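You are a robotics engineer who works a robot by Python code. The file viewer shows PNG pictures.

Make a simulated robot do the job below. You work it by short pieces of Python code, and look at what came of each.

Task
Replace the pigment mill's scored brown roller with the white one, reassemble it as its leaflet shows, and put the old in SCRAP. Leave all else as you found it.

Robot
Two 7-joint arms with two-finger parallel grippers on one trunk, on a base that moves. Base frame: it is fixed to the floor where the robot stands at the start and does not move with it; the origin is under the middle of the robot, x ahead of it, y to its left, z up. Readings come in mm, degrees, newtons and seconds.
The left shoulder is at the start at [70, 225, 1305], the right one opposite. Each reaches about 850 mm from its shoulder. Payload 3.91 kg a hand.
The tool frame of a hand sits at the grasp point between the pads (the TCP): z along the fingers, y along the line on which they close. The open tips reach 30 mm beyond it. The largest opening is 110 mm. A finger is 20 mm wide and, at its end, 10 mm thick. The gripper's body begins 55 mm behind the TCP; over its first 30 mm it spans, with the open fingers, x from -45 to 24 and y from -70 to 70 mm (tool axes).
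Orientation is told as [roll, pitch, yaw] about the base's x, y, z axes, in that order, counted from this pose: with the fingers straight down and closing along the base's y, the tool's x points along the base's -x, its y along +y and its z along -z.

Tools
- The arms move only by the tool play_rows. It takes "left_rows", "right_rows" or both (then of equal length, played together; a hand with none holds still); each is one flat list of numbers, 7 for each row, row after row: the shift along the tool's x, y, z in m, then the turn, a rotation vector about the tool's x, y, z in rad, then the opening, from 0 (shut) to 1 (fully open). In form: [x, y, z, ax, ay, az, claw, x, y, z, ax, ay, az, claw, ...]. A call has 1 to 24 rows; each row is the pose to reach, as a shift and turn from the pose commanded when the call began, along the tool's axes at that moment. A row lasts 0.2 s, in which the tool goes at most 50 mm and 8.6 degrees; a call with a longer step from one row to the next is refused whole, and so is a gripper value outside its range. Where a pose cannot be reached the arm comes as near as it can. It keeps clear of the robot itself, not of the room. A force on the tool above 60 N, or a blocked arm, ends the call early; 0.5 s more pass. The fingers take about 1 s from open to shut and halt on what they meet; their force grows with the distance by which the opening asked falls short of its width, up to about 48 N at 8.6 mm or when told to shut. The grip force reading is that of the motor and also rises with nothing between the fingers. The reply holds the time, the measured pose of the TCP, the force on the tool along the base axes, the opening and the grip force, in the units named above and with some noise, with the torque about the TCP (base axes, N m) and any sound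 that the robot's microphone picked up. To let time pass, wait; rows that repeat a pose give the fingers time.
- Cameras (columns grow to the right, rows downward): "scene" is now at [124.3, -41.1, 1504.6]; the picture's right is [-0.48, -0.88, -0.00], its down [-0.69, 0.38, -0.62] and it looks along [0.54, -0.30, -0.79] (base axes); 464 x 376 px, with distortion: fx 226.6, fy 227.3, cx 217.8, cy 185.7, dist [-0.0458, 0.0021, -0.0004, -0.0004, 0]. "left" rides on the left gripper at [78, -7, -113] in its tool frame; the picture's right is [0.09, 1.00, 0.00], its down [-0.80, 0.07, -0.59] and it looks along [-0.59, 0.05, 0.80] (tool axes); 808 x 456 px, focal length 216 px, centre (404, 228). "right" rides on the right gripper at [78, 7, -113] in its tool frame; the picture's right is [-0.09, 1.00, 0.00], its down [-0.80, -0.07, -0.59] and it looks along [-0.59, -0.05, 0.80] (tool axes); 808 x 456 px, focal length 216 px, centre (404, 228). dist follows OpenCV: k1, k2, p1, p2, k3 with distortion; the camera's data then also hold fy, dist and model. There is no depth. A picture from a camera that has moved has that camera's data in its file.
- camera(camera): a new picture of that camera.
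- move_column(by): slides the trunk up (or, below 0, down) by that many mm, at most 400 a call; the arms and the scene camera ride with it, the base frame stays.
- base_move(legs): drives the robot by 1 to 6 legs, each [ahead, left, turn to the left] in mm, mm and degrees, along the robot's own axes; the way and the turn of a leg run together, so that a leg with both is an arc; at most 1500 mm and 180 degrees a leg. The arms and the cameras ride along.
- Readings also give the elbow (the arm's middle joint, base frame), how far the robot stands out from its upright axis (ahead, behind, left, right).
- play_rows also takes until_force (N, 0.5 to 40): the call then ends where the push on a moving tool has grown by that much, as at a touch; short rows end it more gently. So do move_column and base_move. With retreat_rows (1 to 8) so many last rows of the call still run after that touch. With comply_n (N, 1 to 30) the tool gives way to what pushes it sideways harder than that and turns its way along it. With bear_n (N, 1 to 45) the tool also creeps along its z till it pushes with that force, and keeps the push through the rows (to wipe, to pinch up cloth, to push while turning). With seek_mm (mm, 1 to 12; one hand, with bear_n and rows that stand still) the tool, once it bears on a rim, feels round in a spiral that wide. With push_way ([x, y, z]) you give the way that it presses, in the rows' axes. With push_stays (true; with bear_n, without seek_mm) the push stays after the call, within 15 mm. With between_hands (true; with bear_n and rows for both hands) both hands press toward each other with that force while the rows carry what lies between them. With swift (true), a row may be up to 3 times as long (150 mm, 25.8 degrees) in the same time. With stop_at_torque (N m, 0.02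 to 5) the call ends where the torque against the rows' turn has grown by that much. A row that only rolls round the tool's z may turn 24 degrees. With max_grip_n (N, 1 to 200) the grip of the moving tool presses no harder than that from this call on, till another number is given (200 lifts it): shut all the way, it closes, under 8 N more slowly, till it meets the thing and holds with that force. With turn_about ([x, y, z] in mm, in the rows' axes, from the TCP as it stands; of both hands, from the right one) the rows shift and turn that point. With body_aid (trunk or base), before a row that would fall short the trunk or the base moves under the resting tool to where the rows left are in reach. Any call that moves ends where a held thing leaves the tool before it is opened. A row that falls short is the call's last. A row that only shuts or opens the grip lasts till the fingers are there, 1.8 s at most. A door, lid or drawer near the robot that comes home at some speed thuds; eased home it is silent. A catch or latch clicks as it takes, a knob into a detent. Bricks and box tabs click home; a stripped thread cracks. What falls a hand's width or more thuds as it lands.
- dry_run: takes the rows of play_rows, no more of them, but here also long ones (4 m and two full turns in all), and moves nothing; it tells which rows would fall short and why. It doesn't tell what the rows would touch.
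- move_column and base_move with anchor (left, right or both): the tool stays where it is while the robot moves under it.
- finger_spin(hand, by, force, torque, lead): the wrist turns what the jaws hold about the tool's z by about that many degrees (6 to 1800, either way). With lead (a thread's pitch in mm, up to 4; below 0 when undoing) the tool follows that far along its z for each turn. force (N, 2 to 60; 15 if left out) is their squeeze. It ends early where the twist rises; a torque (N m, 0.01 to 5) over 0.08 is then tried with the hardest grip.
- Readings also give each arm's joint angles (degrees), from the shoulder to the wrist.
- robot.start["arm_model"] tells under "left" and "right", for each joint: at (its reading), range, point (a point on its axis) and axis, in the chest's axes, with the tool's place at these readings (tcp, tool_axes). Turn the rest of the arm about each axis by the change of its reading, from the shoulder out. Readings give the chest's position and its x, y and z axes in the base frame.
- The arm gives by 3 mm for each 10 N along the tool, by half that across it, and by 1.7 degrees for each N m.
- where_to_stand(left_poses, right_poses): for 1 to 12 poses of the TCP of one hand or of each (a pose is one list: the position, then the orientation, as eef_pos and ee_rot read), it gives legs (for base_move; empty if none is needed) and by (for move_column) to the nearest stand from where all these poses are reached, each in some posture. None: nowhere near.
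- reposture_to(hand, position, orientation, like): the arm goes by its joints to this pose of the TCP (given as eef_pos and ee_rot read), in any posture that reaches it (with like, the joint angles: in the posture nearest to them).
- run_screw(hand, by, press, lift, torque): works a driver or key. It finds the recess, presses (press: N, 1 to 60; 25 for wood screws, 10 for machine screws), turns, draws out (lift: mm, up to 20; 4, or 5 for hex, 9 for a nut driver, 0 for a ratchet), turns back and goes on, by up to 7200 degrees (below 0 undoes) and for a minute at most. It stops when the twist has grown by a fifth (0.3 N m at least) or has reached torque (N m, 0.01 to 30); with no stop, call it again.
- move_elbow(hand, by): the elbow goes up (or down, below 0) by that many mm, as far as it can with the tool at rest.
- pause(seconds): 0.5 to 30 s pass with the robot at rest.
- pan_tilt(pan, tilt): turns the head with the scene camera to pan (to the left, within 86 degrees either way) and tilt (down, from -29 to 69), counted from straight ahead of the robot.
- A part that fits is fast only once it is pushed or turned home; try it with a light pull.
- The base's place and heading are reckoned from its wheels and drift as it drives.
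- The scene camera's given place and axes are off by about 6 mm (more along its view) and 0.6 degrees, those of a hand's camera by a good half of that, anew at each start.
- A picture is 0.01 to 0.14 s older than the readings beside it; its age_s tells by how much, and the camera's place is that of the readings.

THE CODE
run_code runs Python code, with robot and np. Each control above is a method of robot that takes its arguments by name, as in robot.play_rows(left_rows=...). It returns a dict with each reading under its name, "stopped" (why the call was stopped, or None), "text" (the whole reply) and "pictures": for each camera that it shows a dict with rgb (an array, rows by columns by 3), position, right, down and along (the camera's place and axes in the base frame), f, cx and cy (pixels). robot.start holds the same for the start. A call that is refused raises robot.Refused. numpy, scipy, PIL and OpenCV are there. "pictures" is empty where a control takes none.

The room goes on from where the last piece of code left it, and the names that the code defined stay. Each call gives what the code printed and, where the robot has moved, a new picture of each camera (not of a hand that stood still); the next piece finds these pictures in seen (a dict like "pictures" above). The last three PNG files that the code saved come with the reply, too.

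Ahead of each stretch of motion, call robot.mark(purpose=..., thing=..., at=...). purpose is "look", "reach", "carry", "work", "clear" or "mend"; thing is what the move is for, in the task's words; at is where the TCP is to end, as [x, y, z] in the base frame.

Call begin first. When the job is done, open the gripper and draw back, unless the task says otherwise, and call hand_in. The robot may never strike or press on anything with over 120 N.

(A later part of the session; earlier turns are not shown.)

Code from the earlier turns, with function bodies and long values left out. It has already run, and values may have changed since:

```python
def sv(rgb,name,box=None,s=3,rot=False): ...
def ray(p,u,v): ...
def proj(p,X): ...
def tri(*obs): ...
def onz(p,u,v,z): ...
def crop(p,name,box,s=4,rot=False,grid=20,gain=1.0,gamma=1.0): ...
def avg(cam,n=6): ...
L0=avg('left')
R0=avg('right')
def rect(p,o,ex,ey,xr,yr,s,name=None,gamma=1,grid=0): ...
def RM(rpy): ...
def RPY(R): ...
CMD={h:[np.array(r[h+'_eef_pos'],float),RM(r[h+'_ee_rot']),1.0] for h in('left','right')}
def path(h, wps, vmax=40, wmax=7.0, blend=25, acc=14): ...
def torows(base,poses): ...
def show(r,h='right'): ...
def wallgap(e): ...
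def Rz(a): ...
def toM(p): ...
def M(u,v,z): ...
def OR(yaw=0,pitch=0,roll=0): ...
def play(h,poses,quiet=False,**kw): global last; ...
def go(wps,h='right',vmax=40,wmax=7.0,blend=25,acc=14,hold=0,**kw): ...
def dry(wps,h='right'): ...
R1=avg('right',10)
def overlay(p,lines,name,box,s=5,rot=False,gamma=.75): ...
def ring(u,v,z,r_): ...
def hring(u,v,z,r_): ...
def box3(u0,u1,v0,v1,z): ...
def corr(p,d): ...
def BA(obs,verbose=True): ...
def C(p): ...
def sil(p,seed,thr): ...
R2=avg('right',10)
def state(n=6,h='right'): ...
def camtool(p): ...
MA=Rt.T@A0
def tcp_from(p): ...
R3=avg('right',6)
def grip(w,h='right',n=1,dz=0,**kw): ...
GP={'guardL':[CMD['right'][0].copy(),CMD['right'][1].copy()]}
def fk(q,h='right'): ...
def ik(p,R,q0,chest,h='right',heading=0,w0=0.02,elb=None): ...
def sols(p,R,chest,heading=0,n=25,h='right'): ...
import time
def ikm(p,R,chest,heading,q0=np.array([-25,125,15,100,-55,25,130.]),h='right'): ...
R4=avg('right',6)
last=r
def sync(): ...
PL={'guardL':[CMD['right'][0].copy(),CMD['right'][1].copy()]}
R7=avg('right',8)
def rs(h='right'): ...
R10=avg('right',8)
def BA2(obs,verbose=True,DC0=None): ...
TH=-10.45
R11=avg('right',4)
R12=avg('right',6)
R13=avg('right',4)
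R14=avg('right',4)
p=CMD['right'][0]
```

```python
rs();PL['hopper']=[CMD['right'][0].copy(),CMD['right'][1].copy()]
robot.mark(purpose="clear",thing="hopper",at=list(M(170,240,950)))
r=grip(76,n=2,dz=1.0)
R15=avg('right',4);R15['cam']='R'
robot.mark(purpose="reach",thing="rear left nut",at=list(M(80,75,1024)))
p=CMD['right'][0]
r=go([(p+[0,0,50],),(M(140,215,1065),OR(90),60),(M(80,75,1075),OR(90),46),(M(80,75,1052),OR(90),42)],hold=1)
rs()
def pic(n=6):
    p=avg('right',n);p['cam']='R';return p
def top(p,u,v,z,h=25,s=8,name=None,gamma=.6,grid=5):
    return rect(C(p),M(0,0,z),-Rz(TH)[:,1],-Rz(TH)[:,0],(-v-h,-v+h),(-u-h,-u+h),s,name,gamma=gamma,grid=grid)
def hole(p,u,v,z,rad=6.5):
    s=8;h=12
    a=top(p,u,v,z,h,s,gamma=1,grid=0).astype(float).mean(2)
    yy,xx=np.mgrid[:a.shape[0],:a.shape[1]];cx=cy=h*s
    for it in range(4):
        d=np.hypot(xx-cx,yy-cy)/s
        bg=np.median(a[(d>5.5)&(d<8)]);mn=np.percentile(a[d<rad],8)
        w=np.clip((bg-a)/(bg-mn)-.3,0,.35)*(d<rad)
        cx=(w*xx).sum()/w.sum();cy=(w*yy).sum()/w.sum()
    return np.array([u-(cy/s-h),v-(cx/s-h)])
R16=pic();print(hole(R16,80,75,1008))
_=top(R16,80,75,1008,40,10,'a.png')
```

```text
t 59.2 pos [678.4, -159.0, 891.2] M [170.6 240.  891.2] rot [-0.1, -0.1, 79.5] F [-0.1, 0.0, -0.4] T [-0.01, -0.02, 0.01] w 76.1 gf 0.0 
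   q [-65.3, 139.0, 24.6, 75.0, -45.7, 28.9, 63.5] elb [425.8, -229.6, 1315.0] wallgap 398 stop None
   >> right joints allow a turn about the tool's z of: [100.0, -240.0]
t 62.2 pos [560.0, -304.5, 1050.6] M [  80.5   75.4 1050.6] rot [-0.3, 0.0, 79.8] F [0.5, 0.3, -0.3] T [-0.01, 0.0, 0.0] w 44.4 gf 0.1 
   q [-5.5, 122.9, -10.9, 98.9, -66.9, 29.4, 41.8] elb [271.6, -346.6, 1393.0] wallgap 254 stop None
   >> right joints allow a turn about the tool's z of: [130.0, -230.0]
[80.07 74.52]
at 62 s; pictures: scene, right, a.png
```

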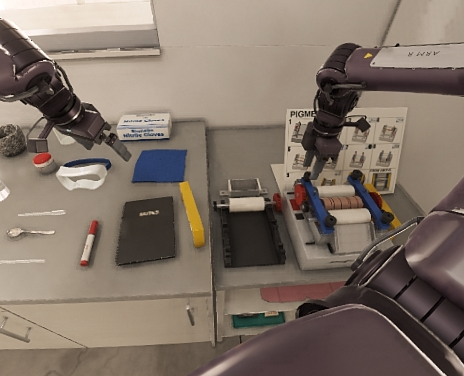

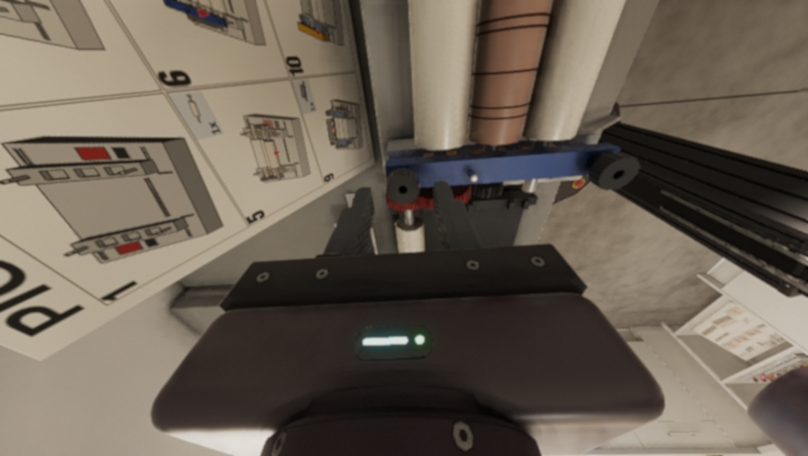

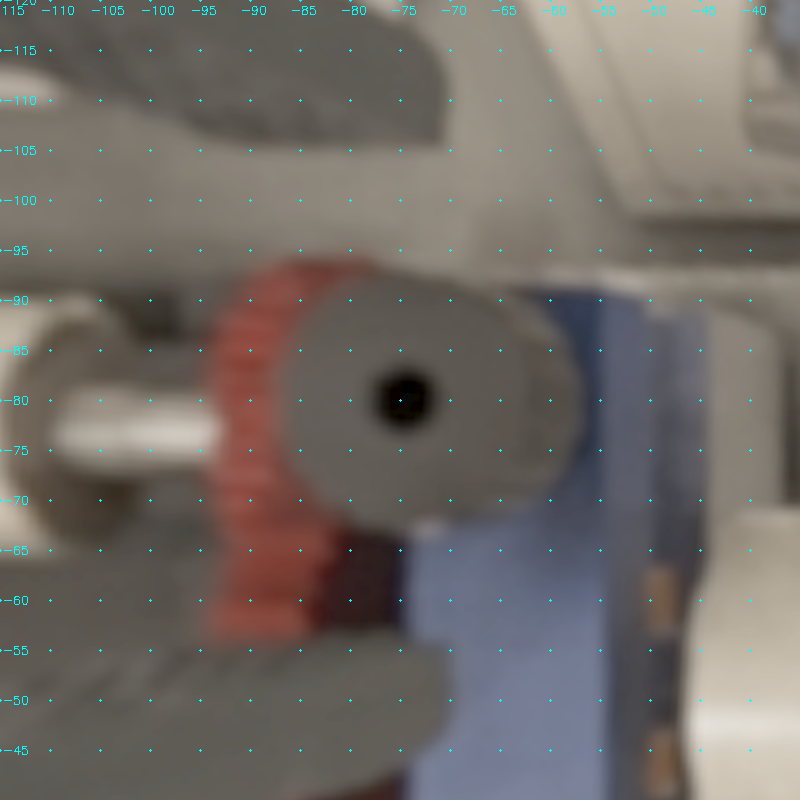

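```python
r=go([(M(80.1,74.7,1025),OR(90),38)],vmax=20,hold=1)
r=grip(0,n=2,max_grip_n=25)
R17=pic();print(hole(R17,80,75,1008),tcp_from(R17));print(last['chest position'])
crop(R17,'a.png',(330,110,490,260),6,gamma=.6,rot=True,grid=10)
```

```text
t 63.6 pos [561.2, -304.5, 1023.9] M [  81.7   75.6 1023.9] rot [0.0, -0.1, 79.2] F [-0.7, -0.1, 0.7] T [0.0, 0.01, -0.04] w 42.1 gf 0.2 
   q [-8.1, 120.7, -11.0, 98.8, -65.1, 26.9, 42.8] elb [281.3, -353.2, 1380.7] wallgap 249 stop None
   >> right joints allow a turn about the tool's z of: [130.0, -230.0]
t 65.0 pos [561.6, -304.9, 1024.0] M [  82.2   75.3 1024. ] rot [0.4, 0.0, 79.2] F [-1.0, 0.3, 0.2] T [-0.01, -0.01, 0.0] w 24.9 gf 22.2 
   q [-8.5, 120.7, -10.7, 98.4, -65.1, 27.3, 42.5] elb [281.6, -351.3, 1382.8] wallgap 251 stop None
   >> right joints allow a turn about the tool's z of: [130.0, -230.0]
[81.1  74.92] (array([  80.9 ,   74.46, 1024.7 ]), array([ 0.34, -0.32, 79.31]))
[30.7, 74.8, 1235.7]
at 65 s; pictures: scene, right, a.png
```

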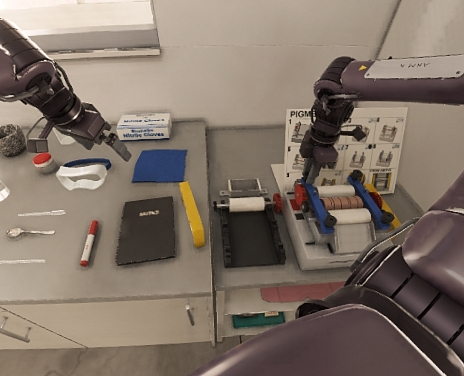

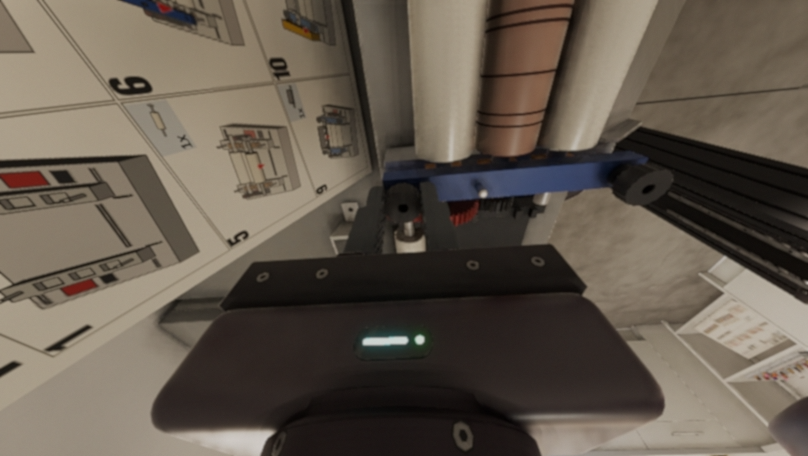

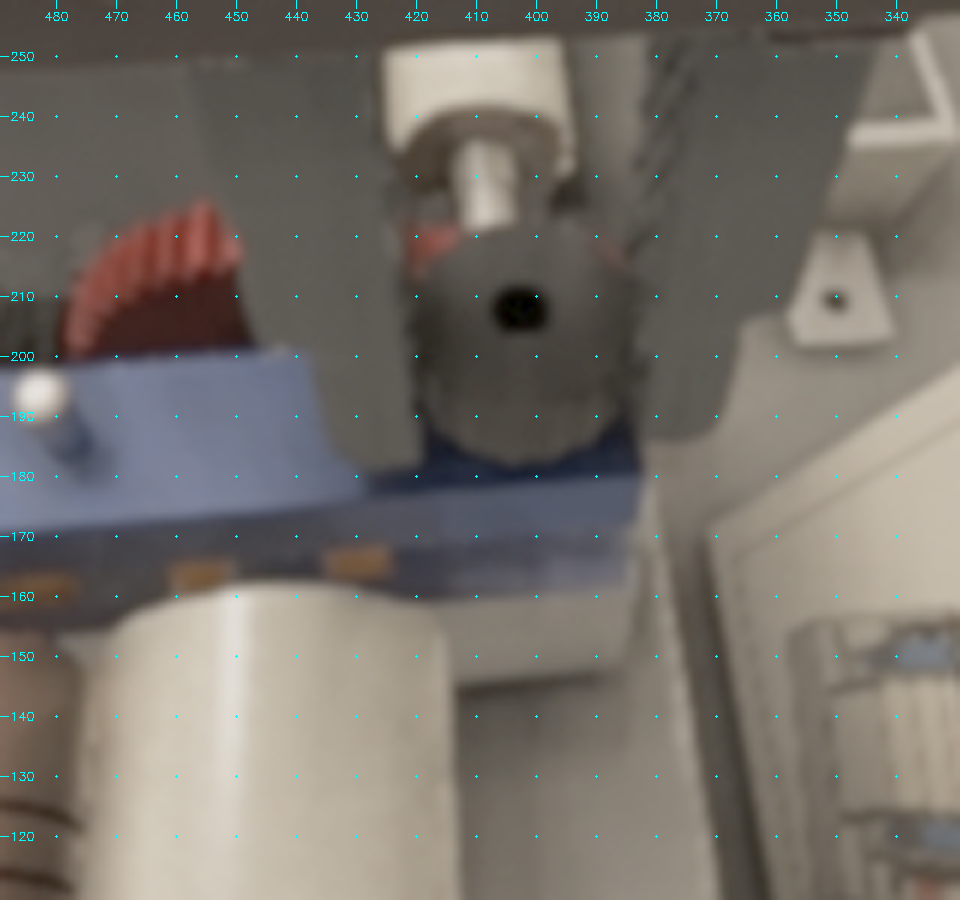

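```python
print(tcp_from(R16))
robot.mark(purpose="work",thing="rear left nut",at=list(M(80,75,1030)))
r=robot.finger_spin(hand="right",by=-1080,force=20,torque=1.0,lead=-1.25);last=r;show(r)
R18=pic();print(tcp_from(R18))
crop(R18,'a.png',(330,110,490,260),6,gamma=.6,rot=True,grid=10)
```

```text
(array([  79.27,   75.16, 1050.53]), array([-0.16, -0.22, 79.69]))
t 125.9 pos [562.9, -304.6, 1026.9] M [  83.4   75.9 1026.9] rot [0.0, 0.6, -70.4] F [-0.9, 0.6, -0.9] T [0.01, 0.01, 0.03] w 39.1 gf 0.2 
   q [-14.7, 139.9, -24.2, 102.5, -35.8, 38.3, -153.6] elb [296.3, -286.1, 1446.2] wallgap 318 stop None
   >> fingers rolled: -930.0
   >> strokes: 6
(array([  80.75,   76.09, 1028.99]), array([ -0.04,   0.31, -70.43]))
at 126 s; pictures: scene, right, a.png
```

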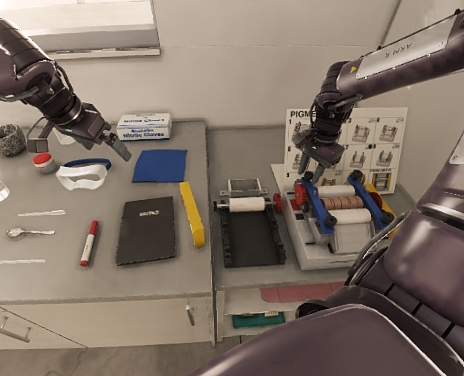

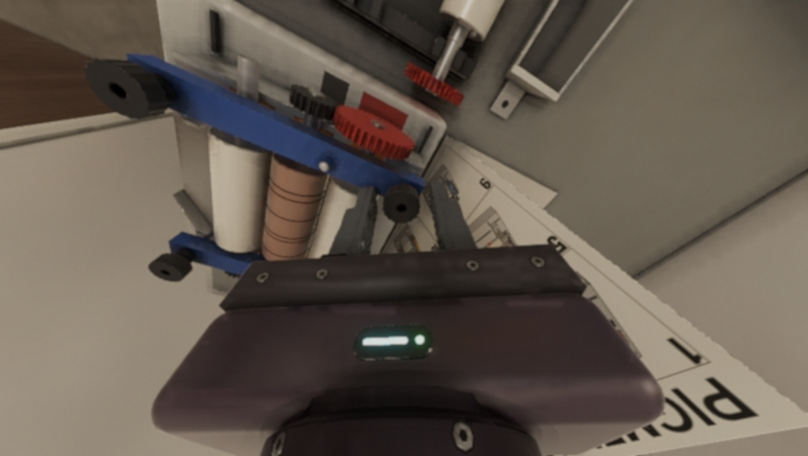

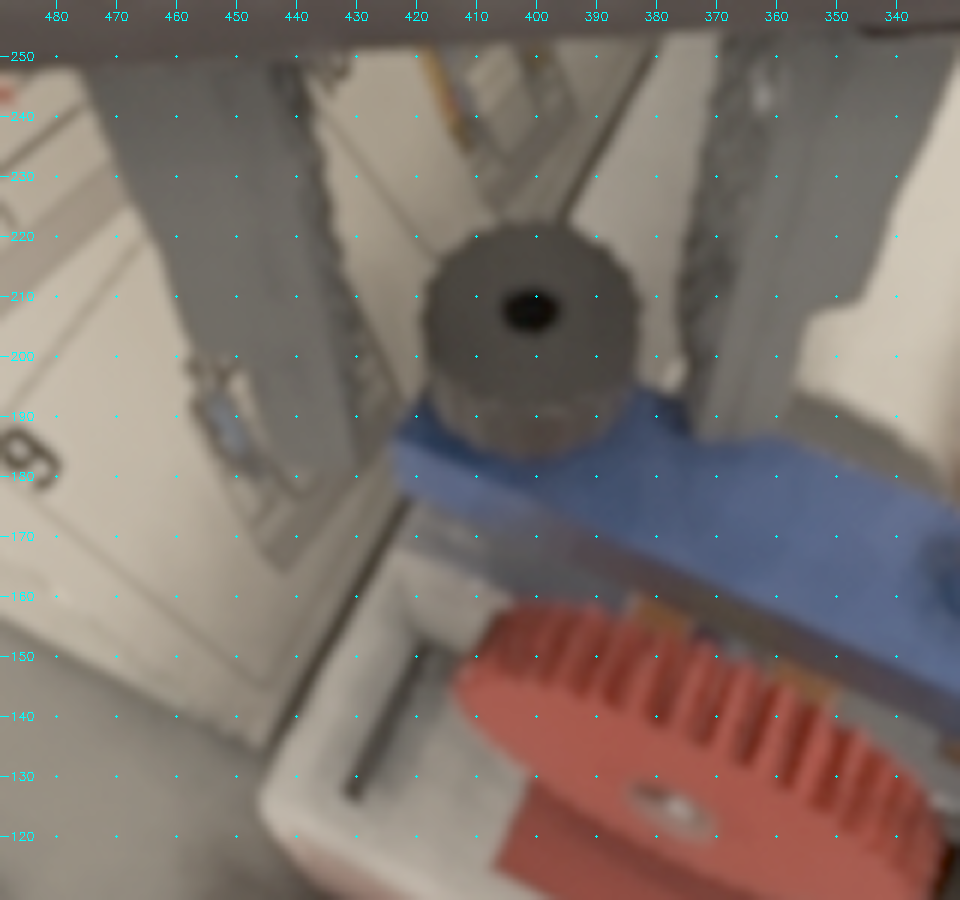

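```python
print(last['text'])
for z in(1008,1010,1012,1014): print(z,hole(R18,80,75,z))
```

```text
t: 125.9
left_eef_pos: [648.0, 227.4, 1145.6]
left_ee_rot: [-0.2, -21.9, -36.6]
left_force: [-0.4, -0.5, -0.7]
left_mean force: [0.01, 0.0, 0.22]
left_torque: [0.0, 0.02, 0.01]
left_width: 110.0
left_grasp_force: 0.1
left_joint angles: [123.3, 0.3, -124.1, 59.8, -49.4, 41.5, 109.7]
left_elbow: [271.3, 376.5, 1393.3]
right_eef_pos: [562.9, -304.6, 1026.9]
right_ee_rot: [0.0, 0.6, -70.4]
right_force: [-0.9, 0.6, -0.9]
right_mean force: [-0.49, -0.47, 0.31]
right_torque: [0.01, 0.01, 0.03]
right_width: 39.1
right_grasp_force: 0.2
right_joint angles: [-14.7, 139.9, -24.2, 102.5, -35.8, 38.3, -153.6]
right_elbow: [296.3, -286.1, 1446.2]
trunk travel left (down, up): [-731.0, 209.0]
robot x, y, heading: [25.9, 79.4, 18.0]
stands out: [705.0, 265.0, 288.0, 580.0]
chest position: [30.8, 75.0, 1235.7]
chest axes: [[0.951, 0.3092, -0.0042], [-0.3092, 0.951, 0.0021], [0.0046, -0.0007, 1.0]]
head pan, tilt: [-31.9, 44.9]
fingers rolled: -930.0
strokes: 6
1008 [80.5  72.81]
1010 [80.03 73.91]
1012 [79.55 75.01]
1014 [79.08 76.12]
at 126 s; pictures: none, as the robot has not moved
```

```python
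t0=time.time()
r=robot.finger_spin(hand="right",by=-1800,force=20,lead=-1.25);last=r;show(r)
print(time.time()-t0)
R19=pic();print(tcp_from(R19))
for z in(1012,1014,1016,1018,1020): print(z,hole(R19,80,75,z))
crop(R19,'a.png',(330,110,490,260),6,gamma=.6,rot=True,grid=10)
```

```text
t 168.6 pos [560.7, -303.3, 1034.8] M [  81.    76.7 1034.8] rot [-0.3, 0.7, -70.7] F [-0.8, -0.2, 0.4] T [-0.03, 0.0, 0.0] w 25.3 gf 17.4 
   q [-13.3, 139.4, -23.6, 102.4, -38.5, 39.0, -154.7] elb [288.7, -287.3, 1450.4] wallgap 315 stop it has come off its thread and is still held
   >> fingers rolled: -540.0
   >> strokes: 4
   >> stopped: it has come off its thread and is still held
21.448240995407104
(array([  80.97,   74.61, 1035.96]), array([ -0.25,   0.28, -70.73]))
1012 [81.86 71.18]
1014 [81.38 72.27]
1016 [80.91 73.36]
1018 [80.44 74.44]
1020 [79.97 75.53]
at 169 s; pictures: scene, right, a.png
```

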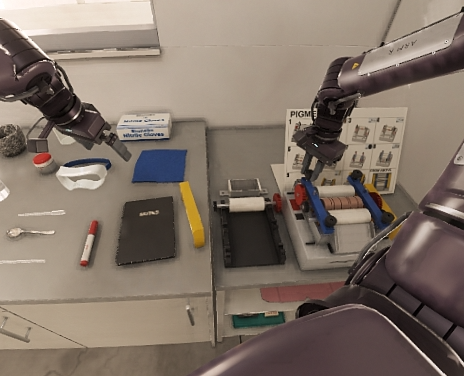

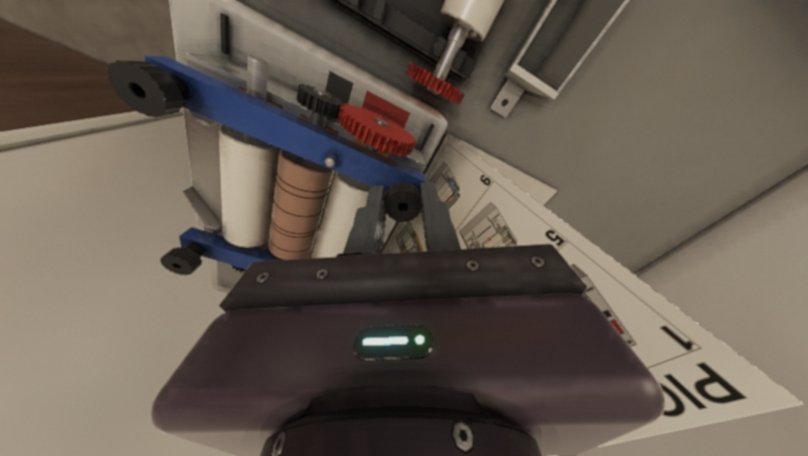

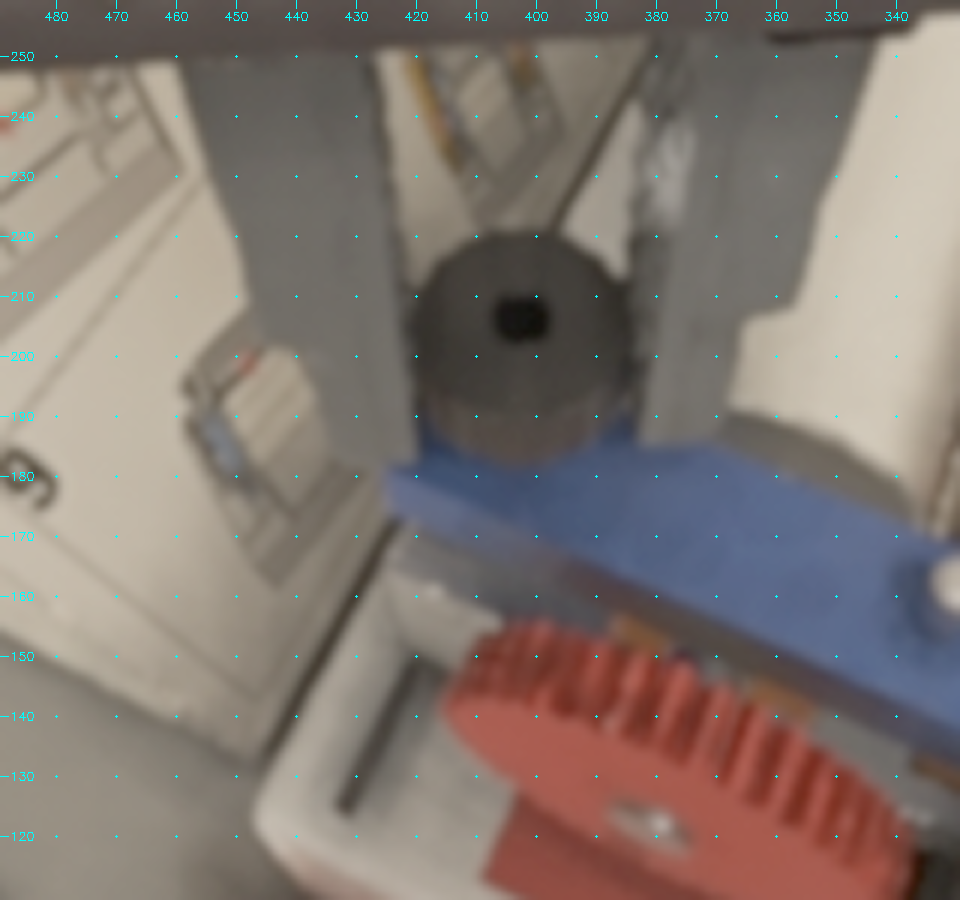

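```python
rs();CMD['right'][2]=0.0
NUT={}
def inhand(p,zt=17):
    # hole centre of a held nut in tool axes, taking its top zt mm beyond the TCP
    q=C(p);A,c=camtool(p);R=A@MA.T;t=c-R@[78,7,-113];X=t+R@[0,0,zt];m=toM(X)
    h=hole(p,m[0],m[1],m[2]);return (R.T@(M(h[0],h[1],m[2])-t)).round(2)
print(inhand(R19),inhand(R17))
robot.mark(purpose="carry",thing="rear left nut",at=list(M(38,222,888)))
p=CMD['right'][0]
dry([(p+[0,0,30],OR(300)),(M(45,200,1050),OR(215)),(M(38,222,960),OR(180)),(M(38,222,885),OR(180))])
r=go([(p+[0,0,30],OR(300))],vmax=20,until_force=8)
R20=pic()
crop(R20,'a.png',(300,100,500,260),6,gamma=.6,rot=True,grid=10)
```

```text
[ 0.6  -0.41 17.  ] [-0.55 -0.32 17.  ]
every row is in reach
t 170.2 pos [560.3, -306.3, 1067.4] M [  81.1   73.7 1067.4] rot [0.2, -0.2, -70.6] F [0.1, 0.9, -0.3] T [-0.03, 0.0, 0.01] w 24.9 gf 23.6 
   q [-8.9, 140.0, -22.6, 102.2, -44.1, 40.8, -157.6] elb [272.6, -289.4, 1453.9] wallgap 310 stop None
   >> right joints allow a turn about the tool's z of: [340.0, -20.0]
at 170 s; pictures: scene, right, a.png
```

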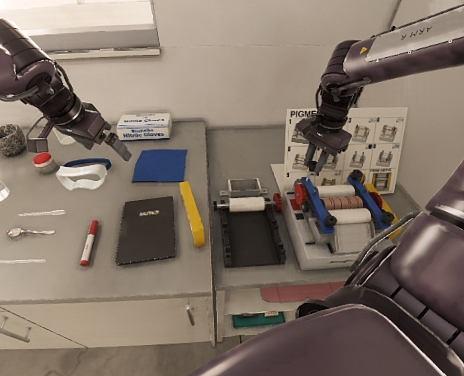

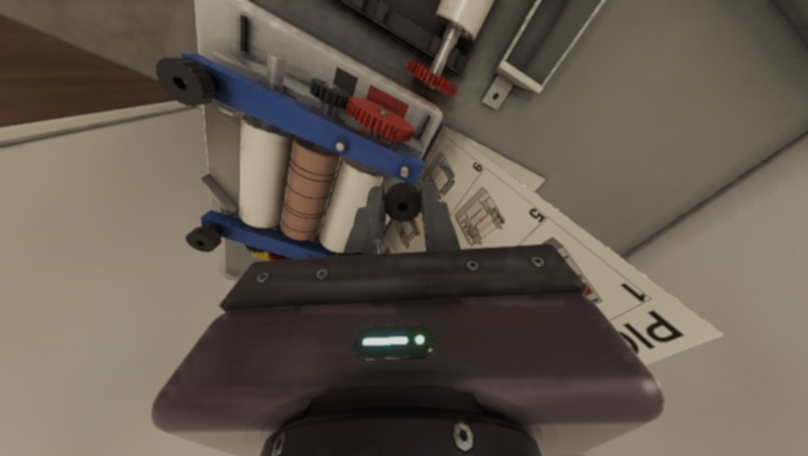

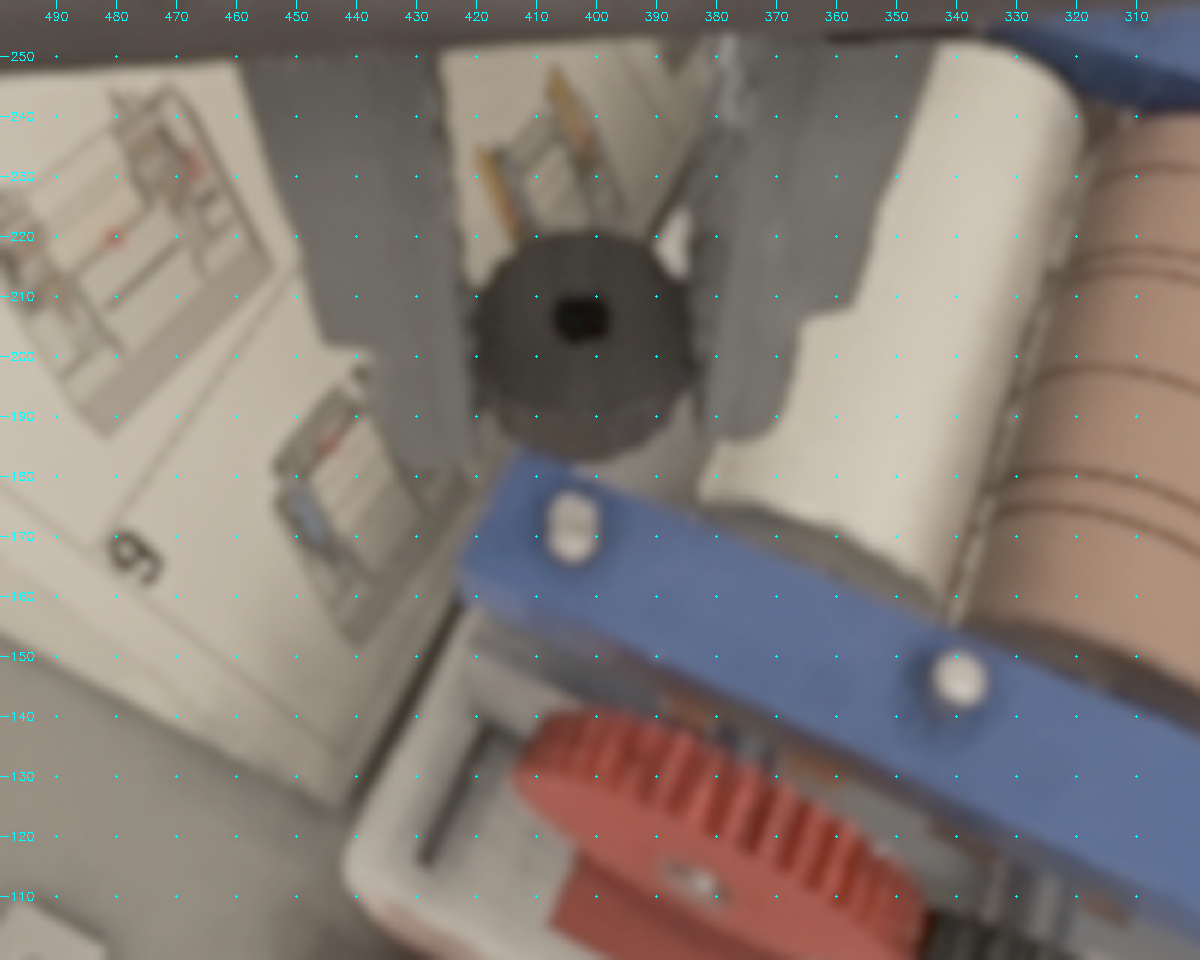

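```python
rs()
r=go([(M(45,205,1050),OR(225)),(M(36,222,975),OR(180)),(M(36,222,905),OR(180))],blend=40,hold=1)
rs();R21=pic(4)
p=CMD['right'][0]
r=go([(p+[0,0,-30],)],vmax=8,until_force=3)
R22=pic(4);print(tcp_from(R22),inhand(R22))
```

```text
t 175.0 pos [542.0, -151.4, 902.4] M [ 35.1 222.7 902.4] rot [0.1, -0.3, 170.0] F [0.0, 0.2, -0.5] T [0.04, -0.03, 0.0] w 24.9 gf 23.3 
   q [-45.8, 124.7, 15.9, 109.4, -49.7, 11.4, -19.6] elb [366.1, -307.2, 1345.7] wallgap 310 stop None
   >> right joints allow a turn about the tool's z of: [200.0, -160.0]
t 176.2 pos [544.9, -151.8, 895.3] M [ 38.  222.9 895.3] rot [0.2, -0.2, 170.0] F [0.5, 0.5, 1.1] T [-0.03, -0.04, 0.01] w 24.9 gf 24.0 
   q [-47.3, 125.1, 16.1, 108.6, -48.7, 11.1, -19.6] elb [374.2, -304.2, 1341.2] wallgap 315 stop stopped in row 2 (right hand): the force on the tool changed by as much as was asked; the commanded pose now lies on the row's line, as far along as the tool got
   >> right joints allow a turn about the tool's z of: [200.0, -160.0]
   >> stopped in row 2 (right hand): the force on the tool changed by as much as was asked; the commanded pose now lies on the row's line, as far along as the tool got
(array([ 35.76, 221.45, 895.83]), array([  0.14,  -0.4 , 170.05])) [ 0.27 -0.36 17.  ]
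at 176 s; pictures: scene, right
```

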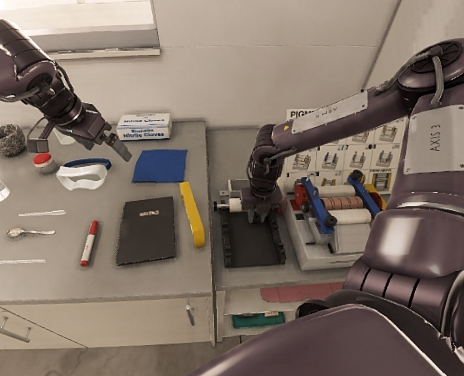

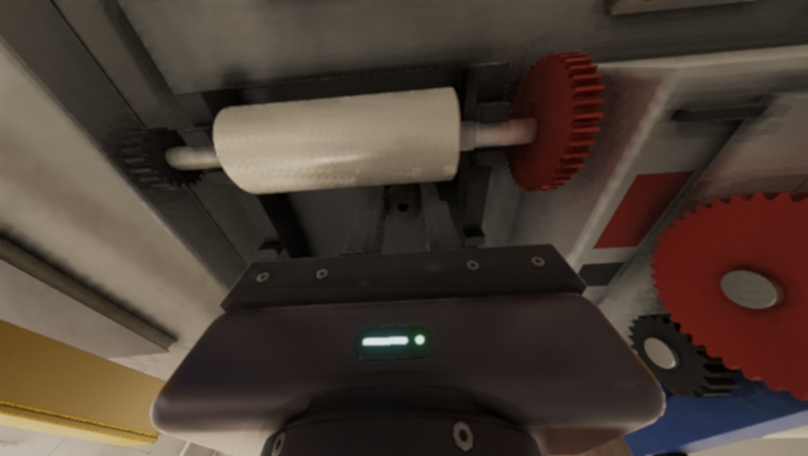

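```python
crop(R22,'a.png',(100,30,620,260),3,gamma=.5,grid=20)
crop(R21,'b.png',(330,150,490,260),8,gamma=.4,grid=10)
print('rack floor corner',tri((C(L0),330,29.5),(C(R2),473,36),(C(R4),452,42)))
print(tri((C(R3),485,27),(C(R4),452.5,42),(C(R2),473,36)))
```

```text
rack floor corner (array([ 393.7, -165.4,  867.4]), [0.7, 1.7, 1.9])
(array([ 394.6, -174.6,  911.2]), [0.9, 0.6, 0.3])
at 176 s; pictures: a.png, b.png
```

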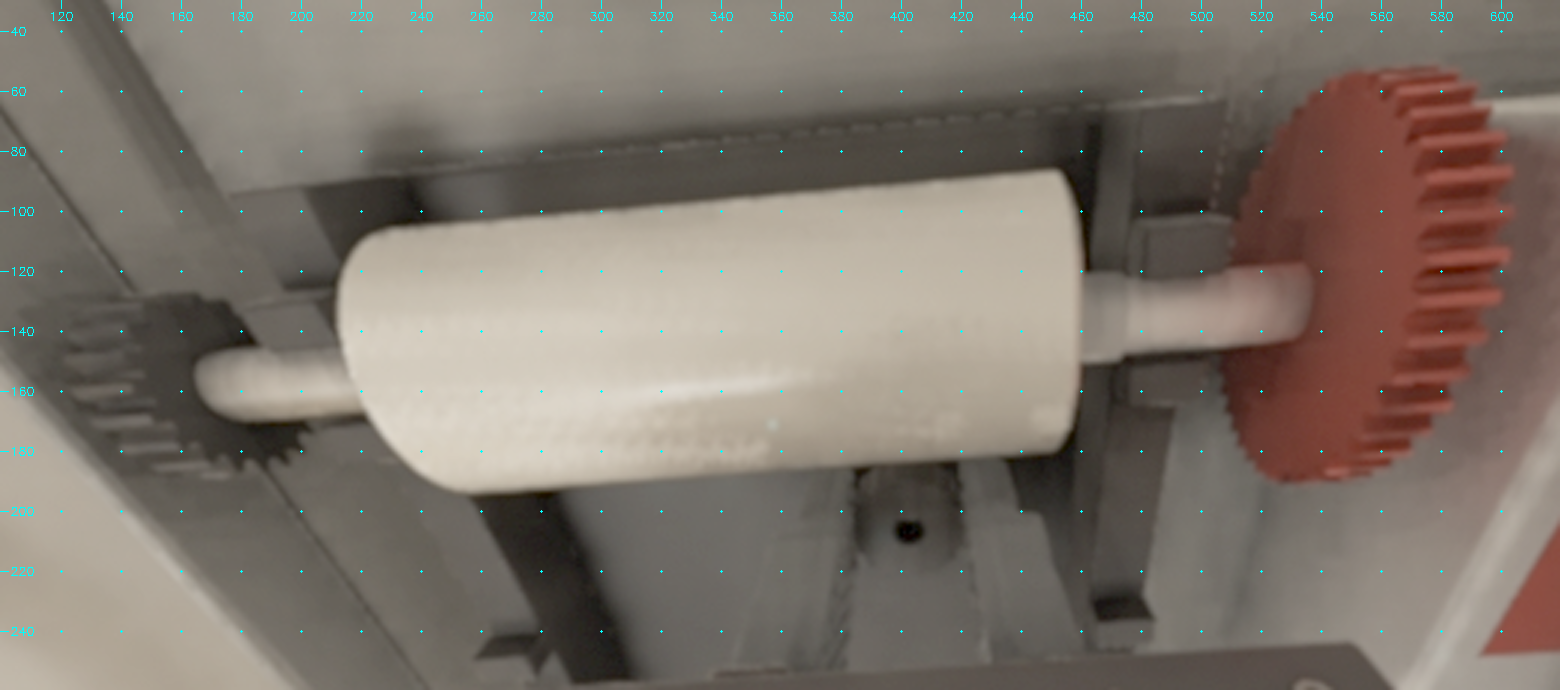

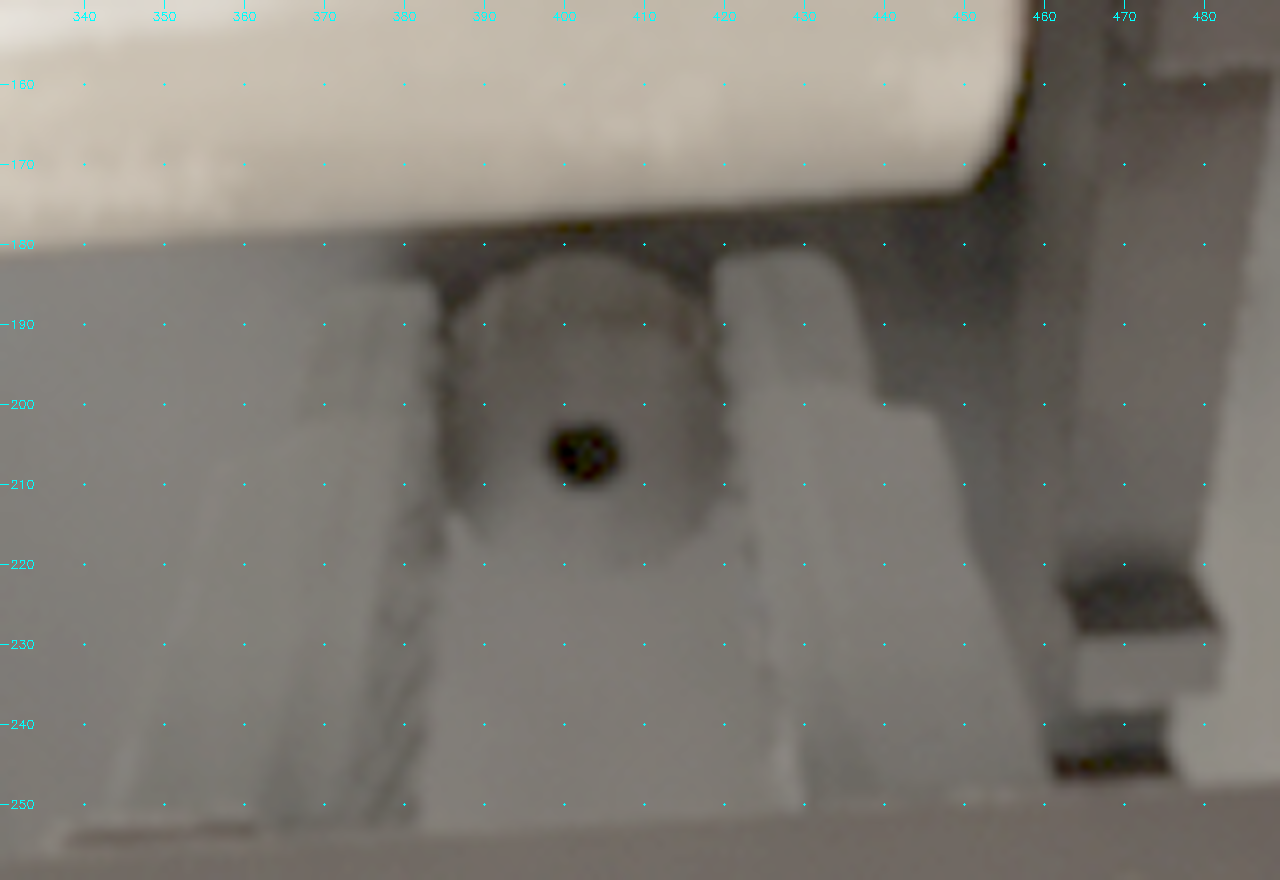

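```python
pairs=[(R0,robot.start['right_ee_rot']),(R1,[-0.1,-0.1,-10.5]),(R2,[0.1,-0.1,-11.0]),(R3,[0.2,-0.1,-11.0]),(R7,[0.2,-0.1,-10.9]),(R10,[0.3,-0.2,79.2]),(R16,[-0.3,0,79.8]),(R17,[0.4,0,79.2]),(R18,[0,.6,-70.4]),(R19,[-.3,.7,-70.7]),(R22,[.2,-.2,170]),(R20,[.2,-.2,-70.6]),(R12,[-.2,-.1,79.5]),(R13,[-.2,-.1,79.5])]
Ms=[RM(o).T@camtool(p)[0] for p,o in pairs];U,_,Vt=np.linalg.svd(np.mean(Ms,0));MA=U@Vt
print(MA.round(4))
def campose(p=None):
    if p is None: p=robot.camera(camera='right')['pictures']['right']
    A,c=camtool(p);R=A@MA.T;U,_,Vt=np.linalg.svd(R);R=U@Vt
    return c-R@[78,7,-113],R
def rs(h='right'):
    if h=='right':
        p,R=campose();CMD[h]=[p,R,CMD[h][2]]
    else: CMD[h]=[np.array(last[h+'_eef_pos'],float),RM(last[h+'_ee_rot']),CMD[h][2]]
def where():
    p,R=campose();o=RPY(R);print('   cam-derived M',toM(p),'rpy',o[:2],'yawM',round(o[2]-TH,2),'| cmd',toM(CMD['right'][0]));return p,R
for p in(R10,R11,R12,R13,R14,R15,R16,R17,R18,R19,R20,R21,R22):print(toM(campose(p)[0]))
rs();PL['nutBL']=[CMD['right'][0].copy(),CMD['right'][1].copy()]
robot.mark(purpose="clear",thing="rear left nut",at=list(M(36,222,950)))
r=grip(40,n=2,dz=0.3)
R23=pic(4)
robot.mark(purpose="reach",thing="front left nut",at=list(M(-80,75,1025)))
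p=CMD['right'][0]
r=go([(p+[0,0,50],),(M(0,190,1062),OR(150),40),(M(-80,75,1072),OR(90),40),(M(-80,75,1050),OR(90),40)],blend=30,hold=1)
rs();where();R24=pic();print(hole(R24,-80,75,1008))
```

```text
[[-0.09 -0.8  -0.59]
 [ 1.   -0.07 -0.05]
 [ 0.   -0.59  0.8 ]]
[  21.76   -1.55 1085.7 ]
[  21.99   -1.75 1033.53]
[  21.56   -1.24 1031.96]
[  23.1    -1.   1053.93]
[169.27 238.03 913.38]
[168.29 239.71 891.62]
[  79.4    74.79 1050.28]
[  81.02   74.09 1024.44]
[  80.46   76.35 1028.74]
[  80.68   74.87 1035.7 ]
[  79.82   73.15 1065.26]
[ 33.3  223.1  902.12]
[ 36.13 221.58 895.58]
t 176.9 pos [542.8, -151.2, 894.9] M [ 35.8 223.1 894.9] rot [0.2, -0.3, 170.0] F [0.1, 0.6, 0.4] T [-0.01, 0.0, -0.02] w 40.0 gf 0.0 
   q [-47.4, 125.2, 16.2, 108.7, -48.7, 11.1, -19.5] elb [374.2, -304.2, 1341.2] wallgap 315 stop None
   >> right joints allow a turn about the tool's z of: [200.0, -160.0]
t 181.2 pos [399.4, -272.7, 1049.4] M [ -83.2   77.6 1049.4] rot [0.1, -0.1, 79.1] F [-0.2, 0.5, -0.2] T [-0.02, -0.01, -0.02] w 40.0 gf 0.1 
   q [37.4, 132.5, -42.7, 135.0, -67.7, 24.4, 50.8] elb [130.5, -368.1, 1401.6] wallgap 205 stop None
   >> right joints allow a turn about the tool's z of: [120.0, -220.0]
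   cam-derived M [ -85.79   76.57 1049.29] rpy [ 0.15 -0.  ] yawM 89.46 | cmd [ -85.79   76.57 1049.29]
[-79.78  74.44]
at 181 s; pictures: scene, right
```

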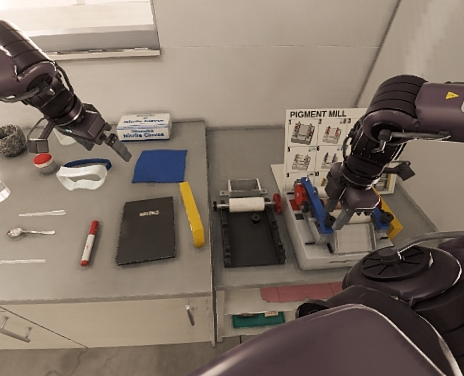

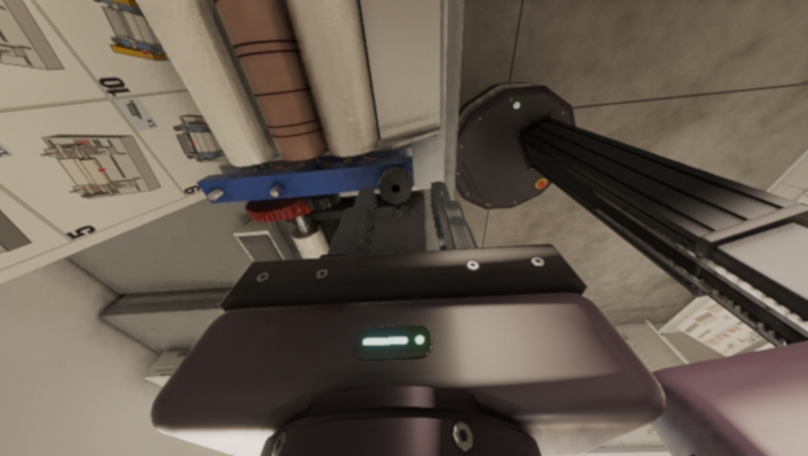

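```python
r=go([(M(-79.8,74.7,1040),OR(90),38),(M(-79.8,74.7,1025),OR(90),36)],vmax=15,hold=1,blend=5)
where()
r=grip(0,n=2,max_grip_n=25)
where();R25=pic();print(hole(R25,-80,75,1008))
def inhand(p,zt=17):
    t,R=campose(p);m=toM(t+R@[0,0,zt]);h=hole(p,m[0],m[1],m[2]);return (R.T@(M(h[0],h[1],m[2])-t)).round(2)
print(inhand(R25,toM(campose(R25)[0])[2]-1008),inhand(R17,16.4))
```

```text
t 182.3 pos [405.4, -277.6, 1026.0] M [ -76.4   73.8 1026. ] rot [-0.3, 0.1, 79.4] F [0.0, 0.2, -0.4] T [-0.03, -0.01, -0.02] w 36.9 gf 0.1 
   q [35.7, 129.9, -46.1, 133.6, -65.1, 19.9, 49.9] elb [143.1, -374.1, 1392.6] wallgap 202 stop None
   >> right joints allow a turn about the tool's z of: [120.0, -220.0]
   cam-derived M [ -77.05   73.63 1027.19] rpy [-0.19  0.02] yawM 89.99 | cmd [ -79.8   74.7 1025. ]
t 183.5 pos [404.2, -275.8, 1026.6] M [ -77.9   75.4 1026.6] rot [0.0, -0.1, 79.9] F [-5.5, 2.8, 0.3] T [-0.04, -0.06, -0.01] w 25.1 gf 23.4 
   q [35.5, 129.7, -45.9, 133.5, -65.3, 20.3, 49.5] elb [147.9, -373.5, 1390.7] wallgap 203 stop None
   >> right joints allow a turn about the tool's z of: [120.0, -220.0]
   cam-derived M [ -79.46   73.45 1026.16] rpy [ 0.26 -0.06] yawM 90.33 | cmd [ -79.8   74.7 1025. ]
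[-79.31  74.01]
[-0.54 -0.23 18.16] [-0.77 -0.16 16.4 ]
at 184 s; pictures: scene, right
```

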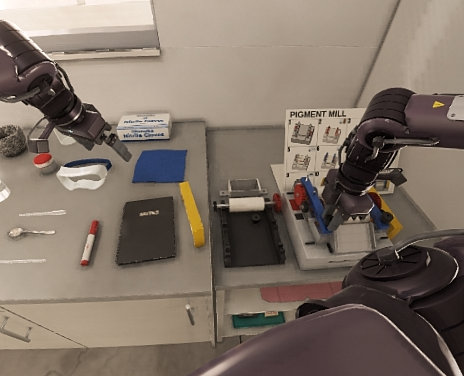

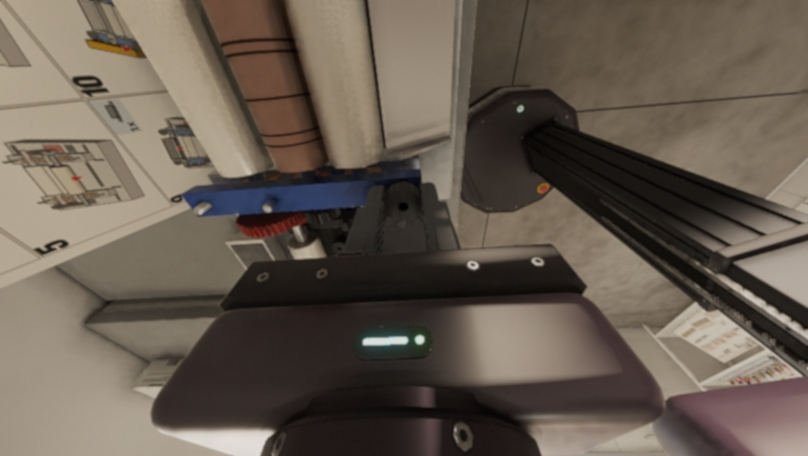

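```python
def dM(du=0,dv=0,dz=0): return Rz(TH)@np.array([du,dv,dz],float)
def nudge(du=0,dv=0,dz=0,hold=1,**kw):
    p,R,g=CMD['right'];return play('right',[(p+dM(du,dv,dz),R,g)]*(1+hold),**kw)
robot.mark(purpose="work",thing="front left nut",at=list(M(-80,75,1035)))
r=nudge(-2.3,0.8,-0.5)
def undo(first=True):
    global last
    for i in range(3):
        kw=dict(torque=1.0) if(i==0 and first) else {}
        last=robot.finger_spin(hand="right",by=-1800,force=20,lead=-1.25,**kw);show(last)
        if last['stopped']: break
    CMD['right'][2]=0.0 if last['right_width']<30 else last['right_width']/110
    rs();where()
undo()
R26=pic();print(inhand(R26))
```

```text
t 184.1 pos [404.1, -275.7, 1026.6] M [ -78.    75.5 1026.6] rot [0.0, -0.1, 79.9] F [-2.5, 0.4, 2.3] T [0.02, 0.2, -0.01] w 25.1 gf 23.0 
   q [35.6, 129.8, -45.9, 133.8, -65.2, 20.2, 49.7] elb [147.9, -373.5, 1390.7] wallgap 203 stop None
   >> right joints allow a turn about the tool's z of: [120.0, -220.0]
t 256.1 pos [403.7, -276.5, 1028.4] M [ -78.3   74.6 1028.4] rot [0.0, 1.0, -79.2] F [1.1, 0.7, 1.2] T [-0.02, 0.02, 0.0] w 39.2 gf 0.0 
   q [24.6, 139.6, -44.0, 134.5, -51.0, 25.4, -148.9] elb [148.9, -336.0, 1441.1] wallgap 240 stop None
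   >> fingers rolled: -1100.0
   >> strokes: 7
t 285.1 pos [404.7, -277.1, 1034.0] M [ -77.2   74.2 1034. ] rot [-0.3, 1.3, -79.4] F [-0.9, -0.3, -0.9] T [0.01, 0.05, -0.03] w 25.0 gf 17.0 
   q [31.1, 134.9, -43.9, 133.5, -59.8, 24.9, -150.9] elb [141.4, -356.1, 1418.0] wallgap 219 stop it has come off its thread and is still held
   >> fingers rolled: -360.0
   >> strokes: 3
   >> stopped: it has come off its thread and is still held
   cam-derived M [ -79.46   74.42 1034.36] rpy [-0.08  1.23] yawM -68.86 | cmd [ -79.46   74.42 1034.36]
[ 0.35 -0.45 17.01]
at 285 s; pictures: scene, right
```

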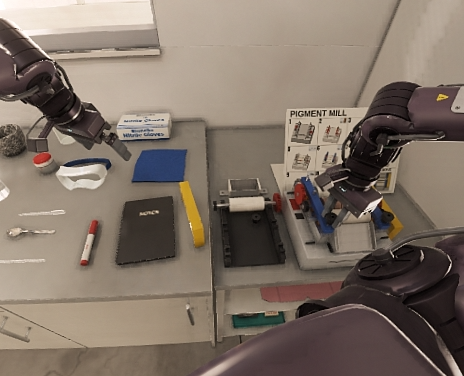

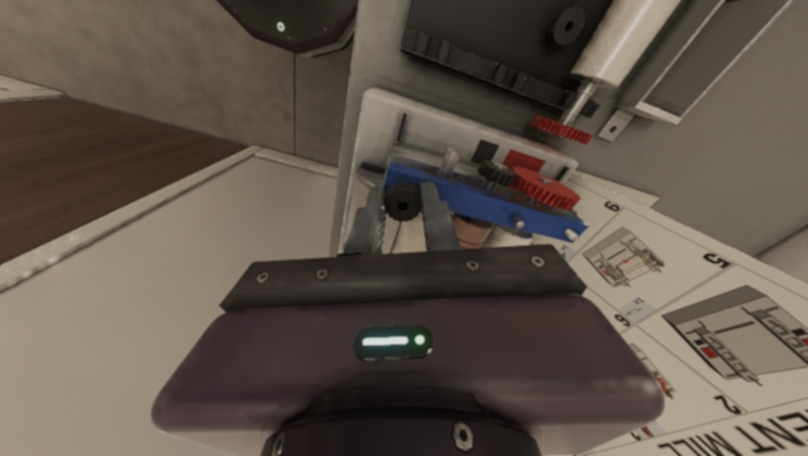

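```python
robot.mark(purpose="carry",thing="front left nut",at=list(M(-22,222,896)))
p=CMD['right'][0]
r=go([(p+[0,0,32],OR(291)),(M(-35,205,1050),OR(220)),(M(-22,222,975),OR(180)),(M(-22,222,908),OR(180))],blend=14,hold=1,acc=10)
where();R27=pic(4)
p=CMD['right'][0]
r=go([(p+[0,0,-25],)],vmax=8,until_force=3)
rs();where();R28=pic(4);print(inhand(R28))
```

```text
t 290.1 pos [486.5, -143.3, 908.4] M [-21.  220.6 908.4] rot [-0.2, 0.0, 169.9] F [0.2, -0.5, -0.1] T [-0.02, 0.01, 0.0] w 24.8 gf 23.6 
   q [-37.1, 120.2, 10.7, 121.7, -52.2, 5.4, -15.4] elb [347.0, -328.9, 1347.9] wallgap 285 stop None
   >> right joints allow a turn about the tool's z of: [190.0, -160.0]
   cam-derived M [-22.12 221.2  908.86] rpy [-0.08 -0.04] yawM 180.32 | cmd [-22. 222. 908.]
t 291.5 pos [487.7, -142.9, 895.5] M [-19.9 221.2 895.5] rot [-0.2, 0.0, 169.9] F [0.1, 1.0, 1.4] T [0.02, 0.02, 0.01] w 24.8 gf 23.7 
   q [-40.1, 120.6, 11.2, 120.7, -50.4, 4.3, -15.6] elb [350.6, -325.5, 1340.1] wallgap 289 stop stopped in row 4 (right hand): the force on the tool changed by as much as was asked; the commanded pose now lies on the row's line, as far along as the tool got
   >> right joints allow a turn about the tool's z of: [190.0, -160.0]
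   >> stopped in row 4 (right hand): the force on the tool changed by as much as was asked; the commanded pose now lies on the row's line, as far along as the tool got
   cam-derived M [-21.88 221.21 895.87] rpy [-0.16 -0.04] yawM 180.31 | cmd [-21.88 221.21 895.87]
[-0.37 -0.2  17.  ]
at 291 s; pictures: scene, right
```

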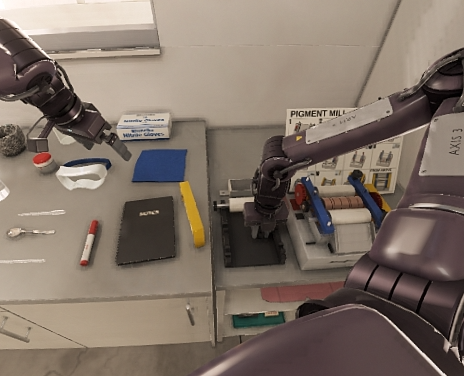

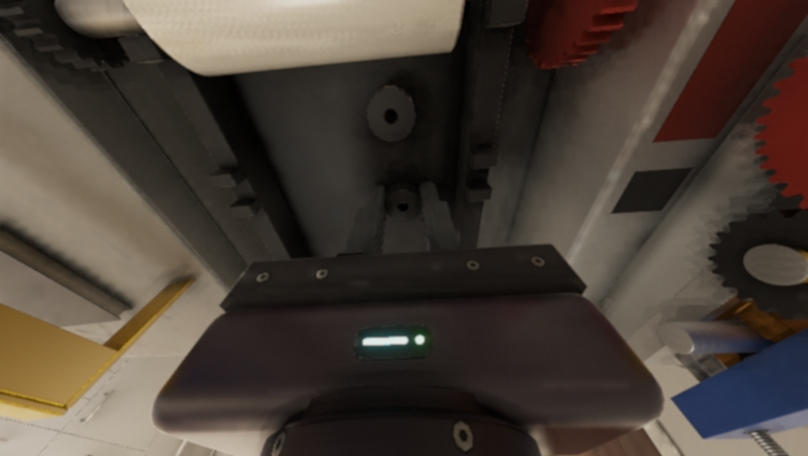

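```python
PL['nutFL']=[CMD['right'][0].copy(),CMD['right'][1].copy()]
robot.mark(purpose="clear",thing="front left nut",at=list(M(-22,222,950)))
r=grip(40,n=2,dz=0.3)
robot.mark(purpose="reach",thing="front right nut",at=list(M(-80,-75,1025)))
p=CMD['right'][0]
r=go([(p+[0,0,50],),(M(-35,190,1060),OR(160),40),(M(-80,-75,1075),OR(90),40),(M(-80,-75,1046),OR(90),38)],blend=30,acc=10,hold=2)
where();R29=pic();print(hole(R29,-80,-75,1008))
```

```text
t 292.2 pos [486.9, -142.7, 896.3] M [-20.7 221.3 896.3] rot [-0.2, -0.1, 169.9] F [-0.3, 0.1, -0.3] T [0.0, 0.0, -0.04] w 40.1 gf 0.1 
   q [-40.4, 120.8, 11.4, 120.7, -50.3, 4.3, -15.4] elb [352.6, -323.0, 1342.2] wallgap 292 stop None
   >> right joints allow a turn about the tool's z of: [190.0, -160.0]
t 297.0 pos [376.6, -420.8, 1047.1] M [ -78.7  -72.2 1047.1] rot [0.0, 0.0, 79.3] F [0.0, -0.8, -0.7] T [-0.01, -0.01, 0.02] w 38.1 gf 0.1 
   q [41.4, 138.9, -62.6, 115.8, -65.5, 26.5, 20.6] elb [97.0, -358.8, 1401.7] wallgap 208 stop None
   >> right joints allow a turn about the tool's z of: [150.0, -200.0]
   cam-derived M [ -80.69  -74.14 1046.89] rpy [0.01 0.16] yawM 89.79 | cmd [ -80.  -75. 1046.]
[-79.57 -77.12]
at 297 s; pictures: scene, right
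```

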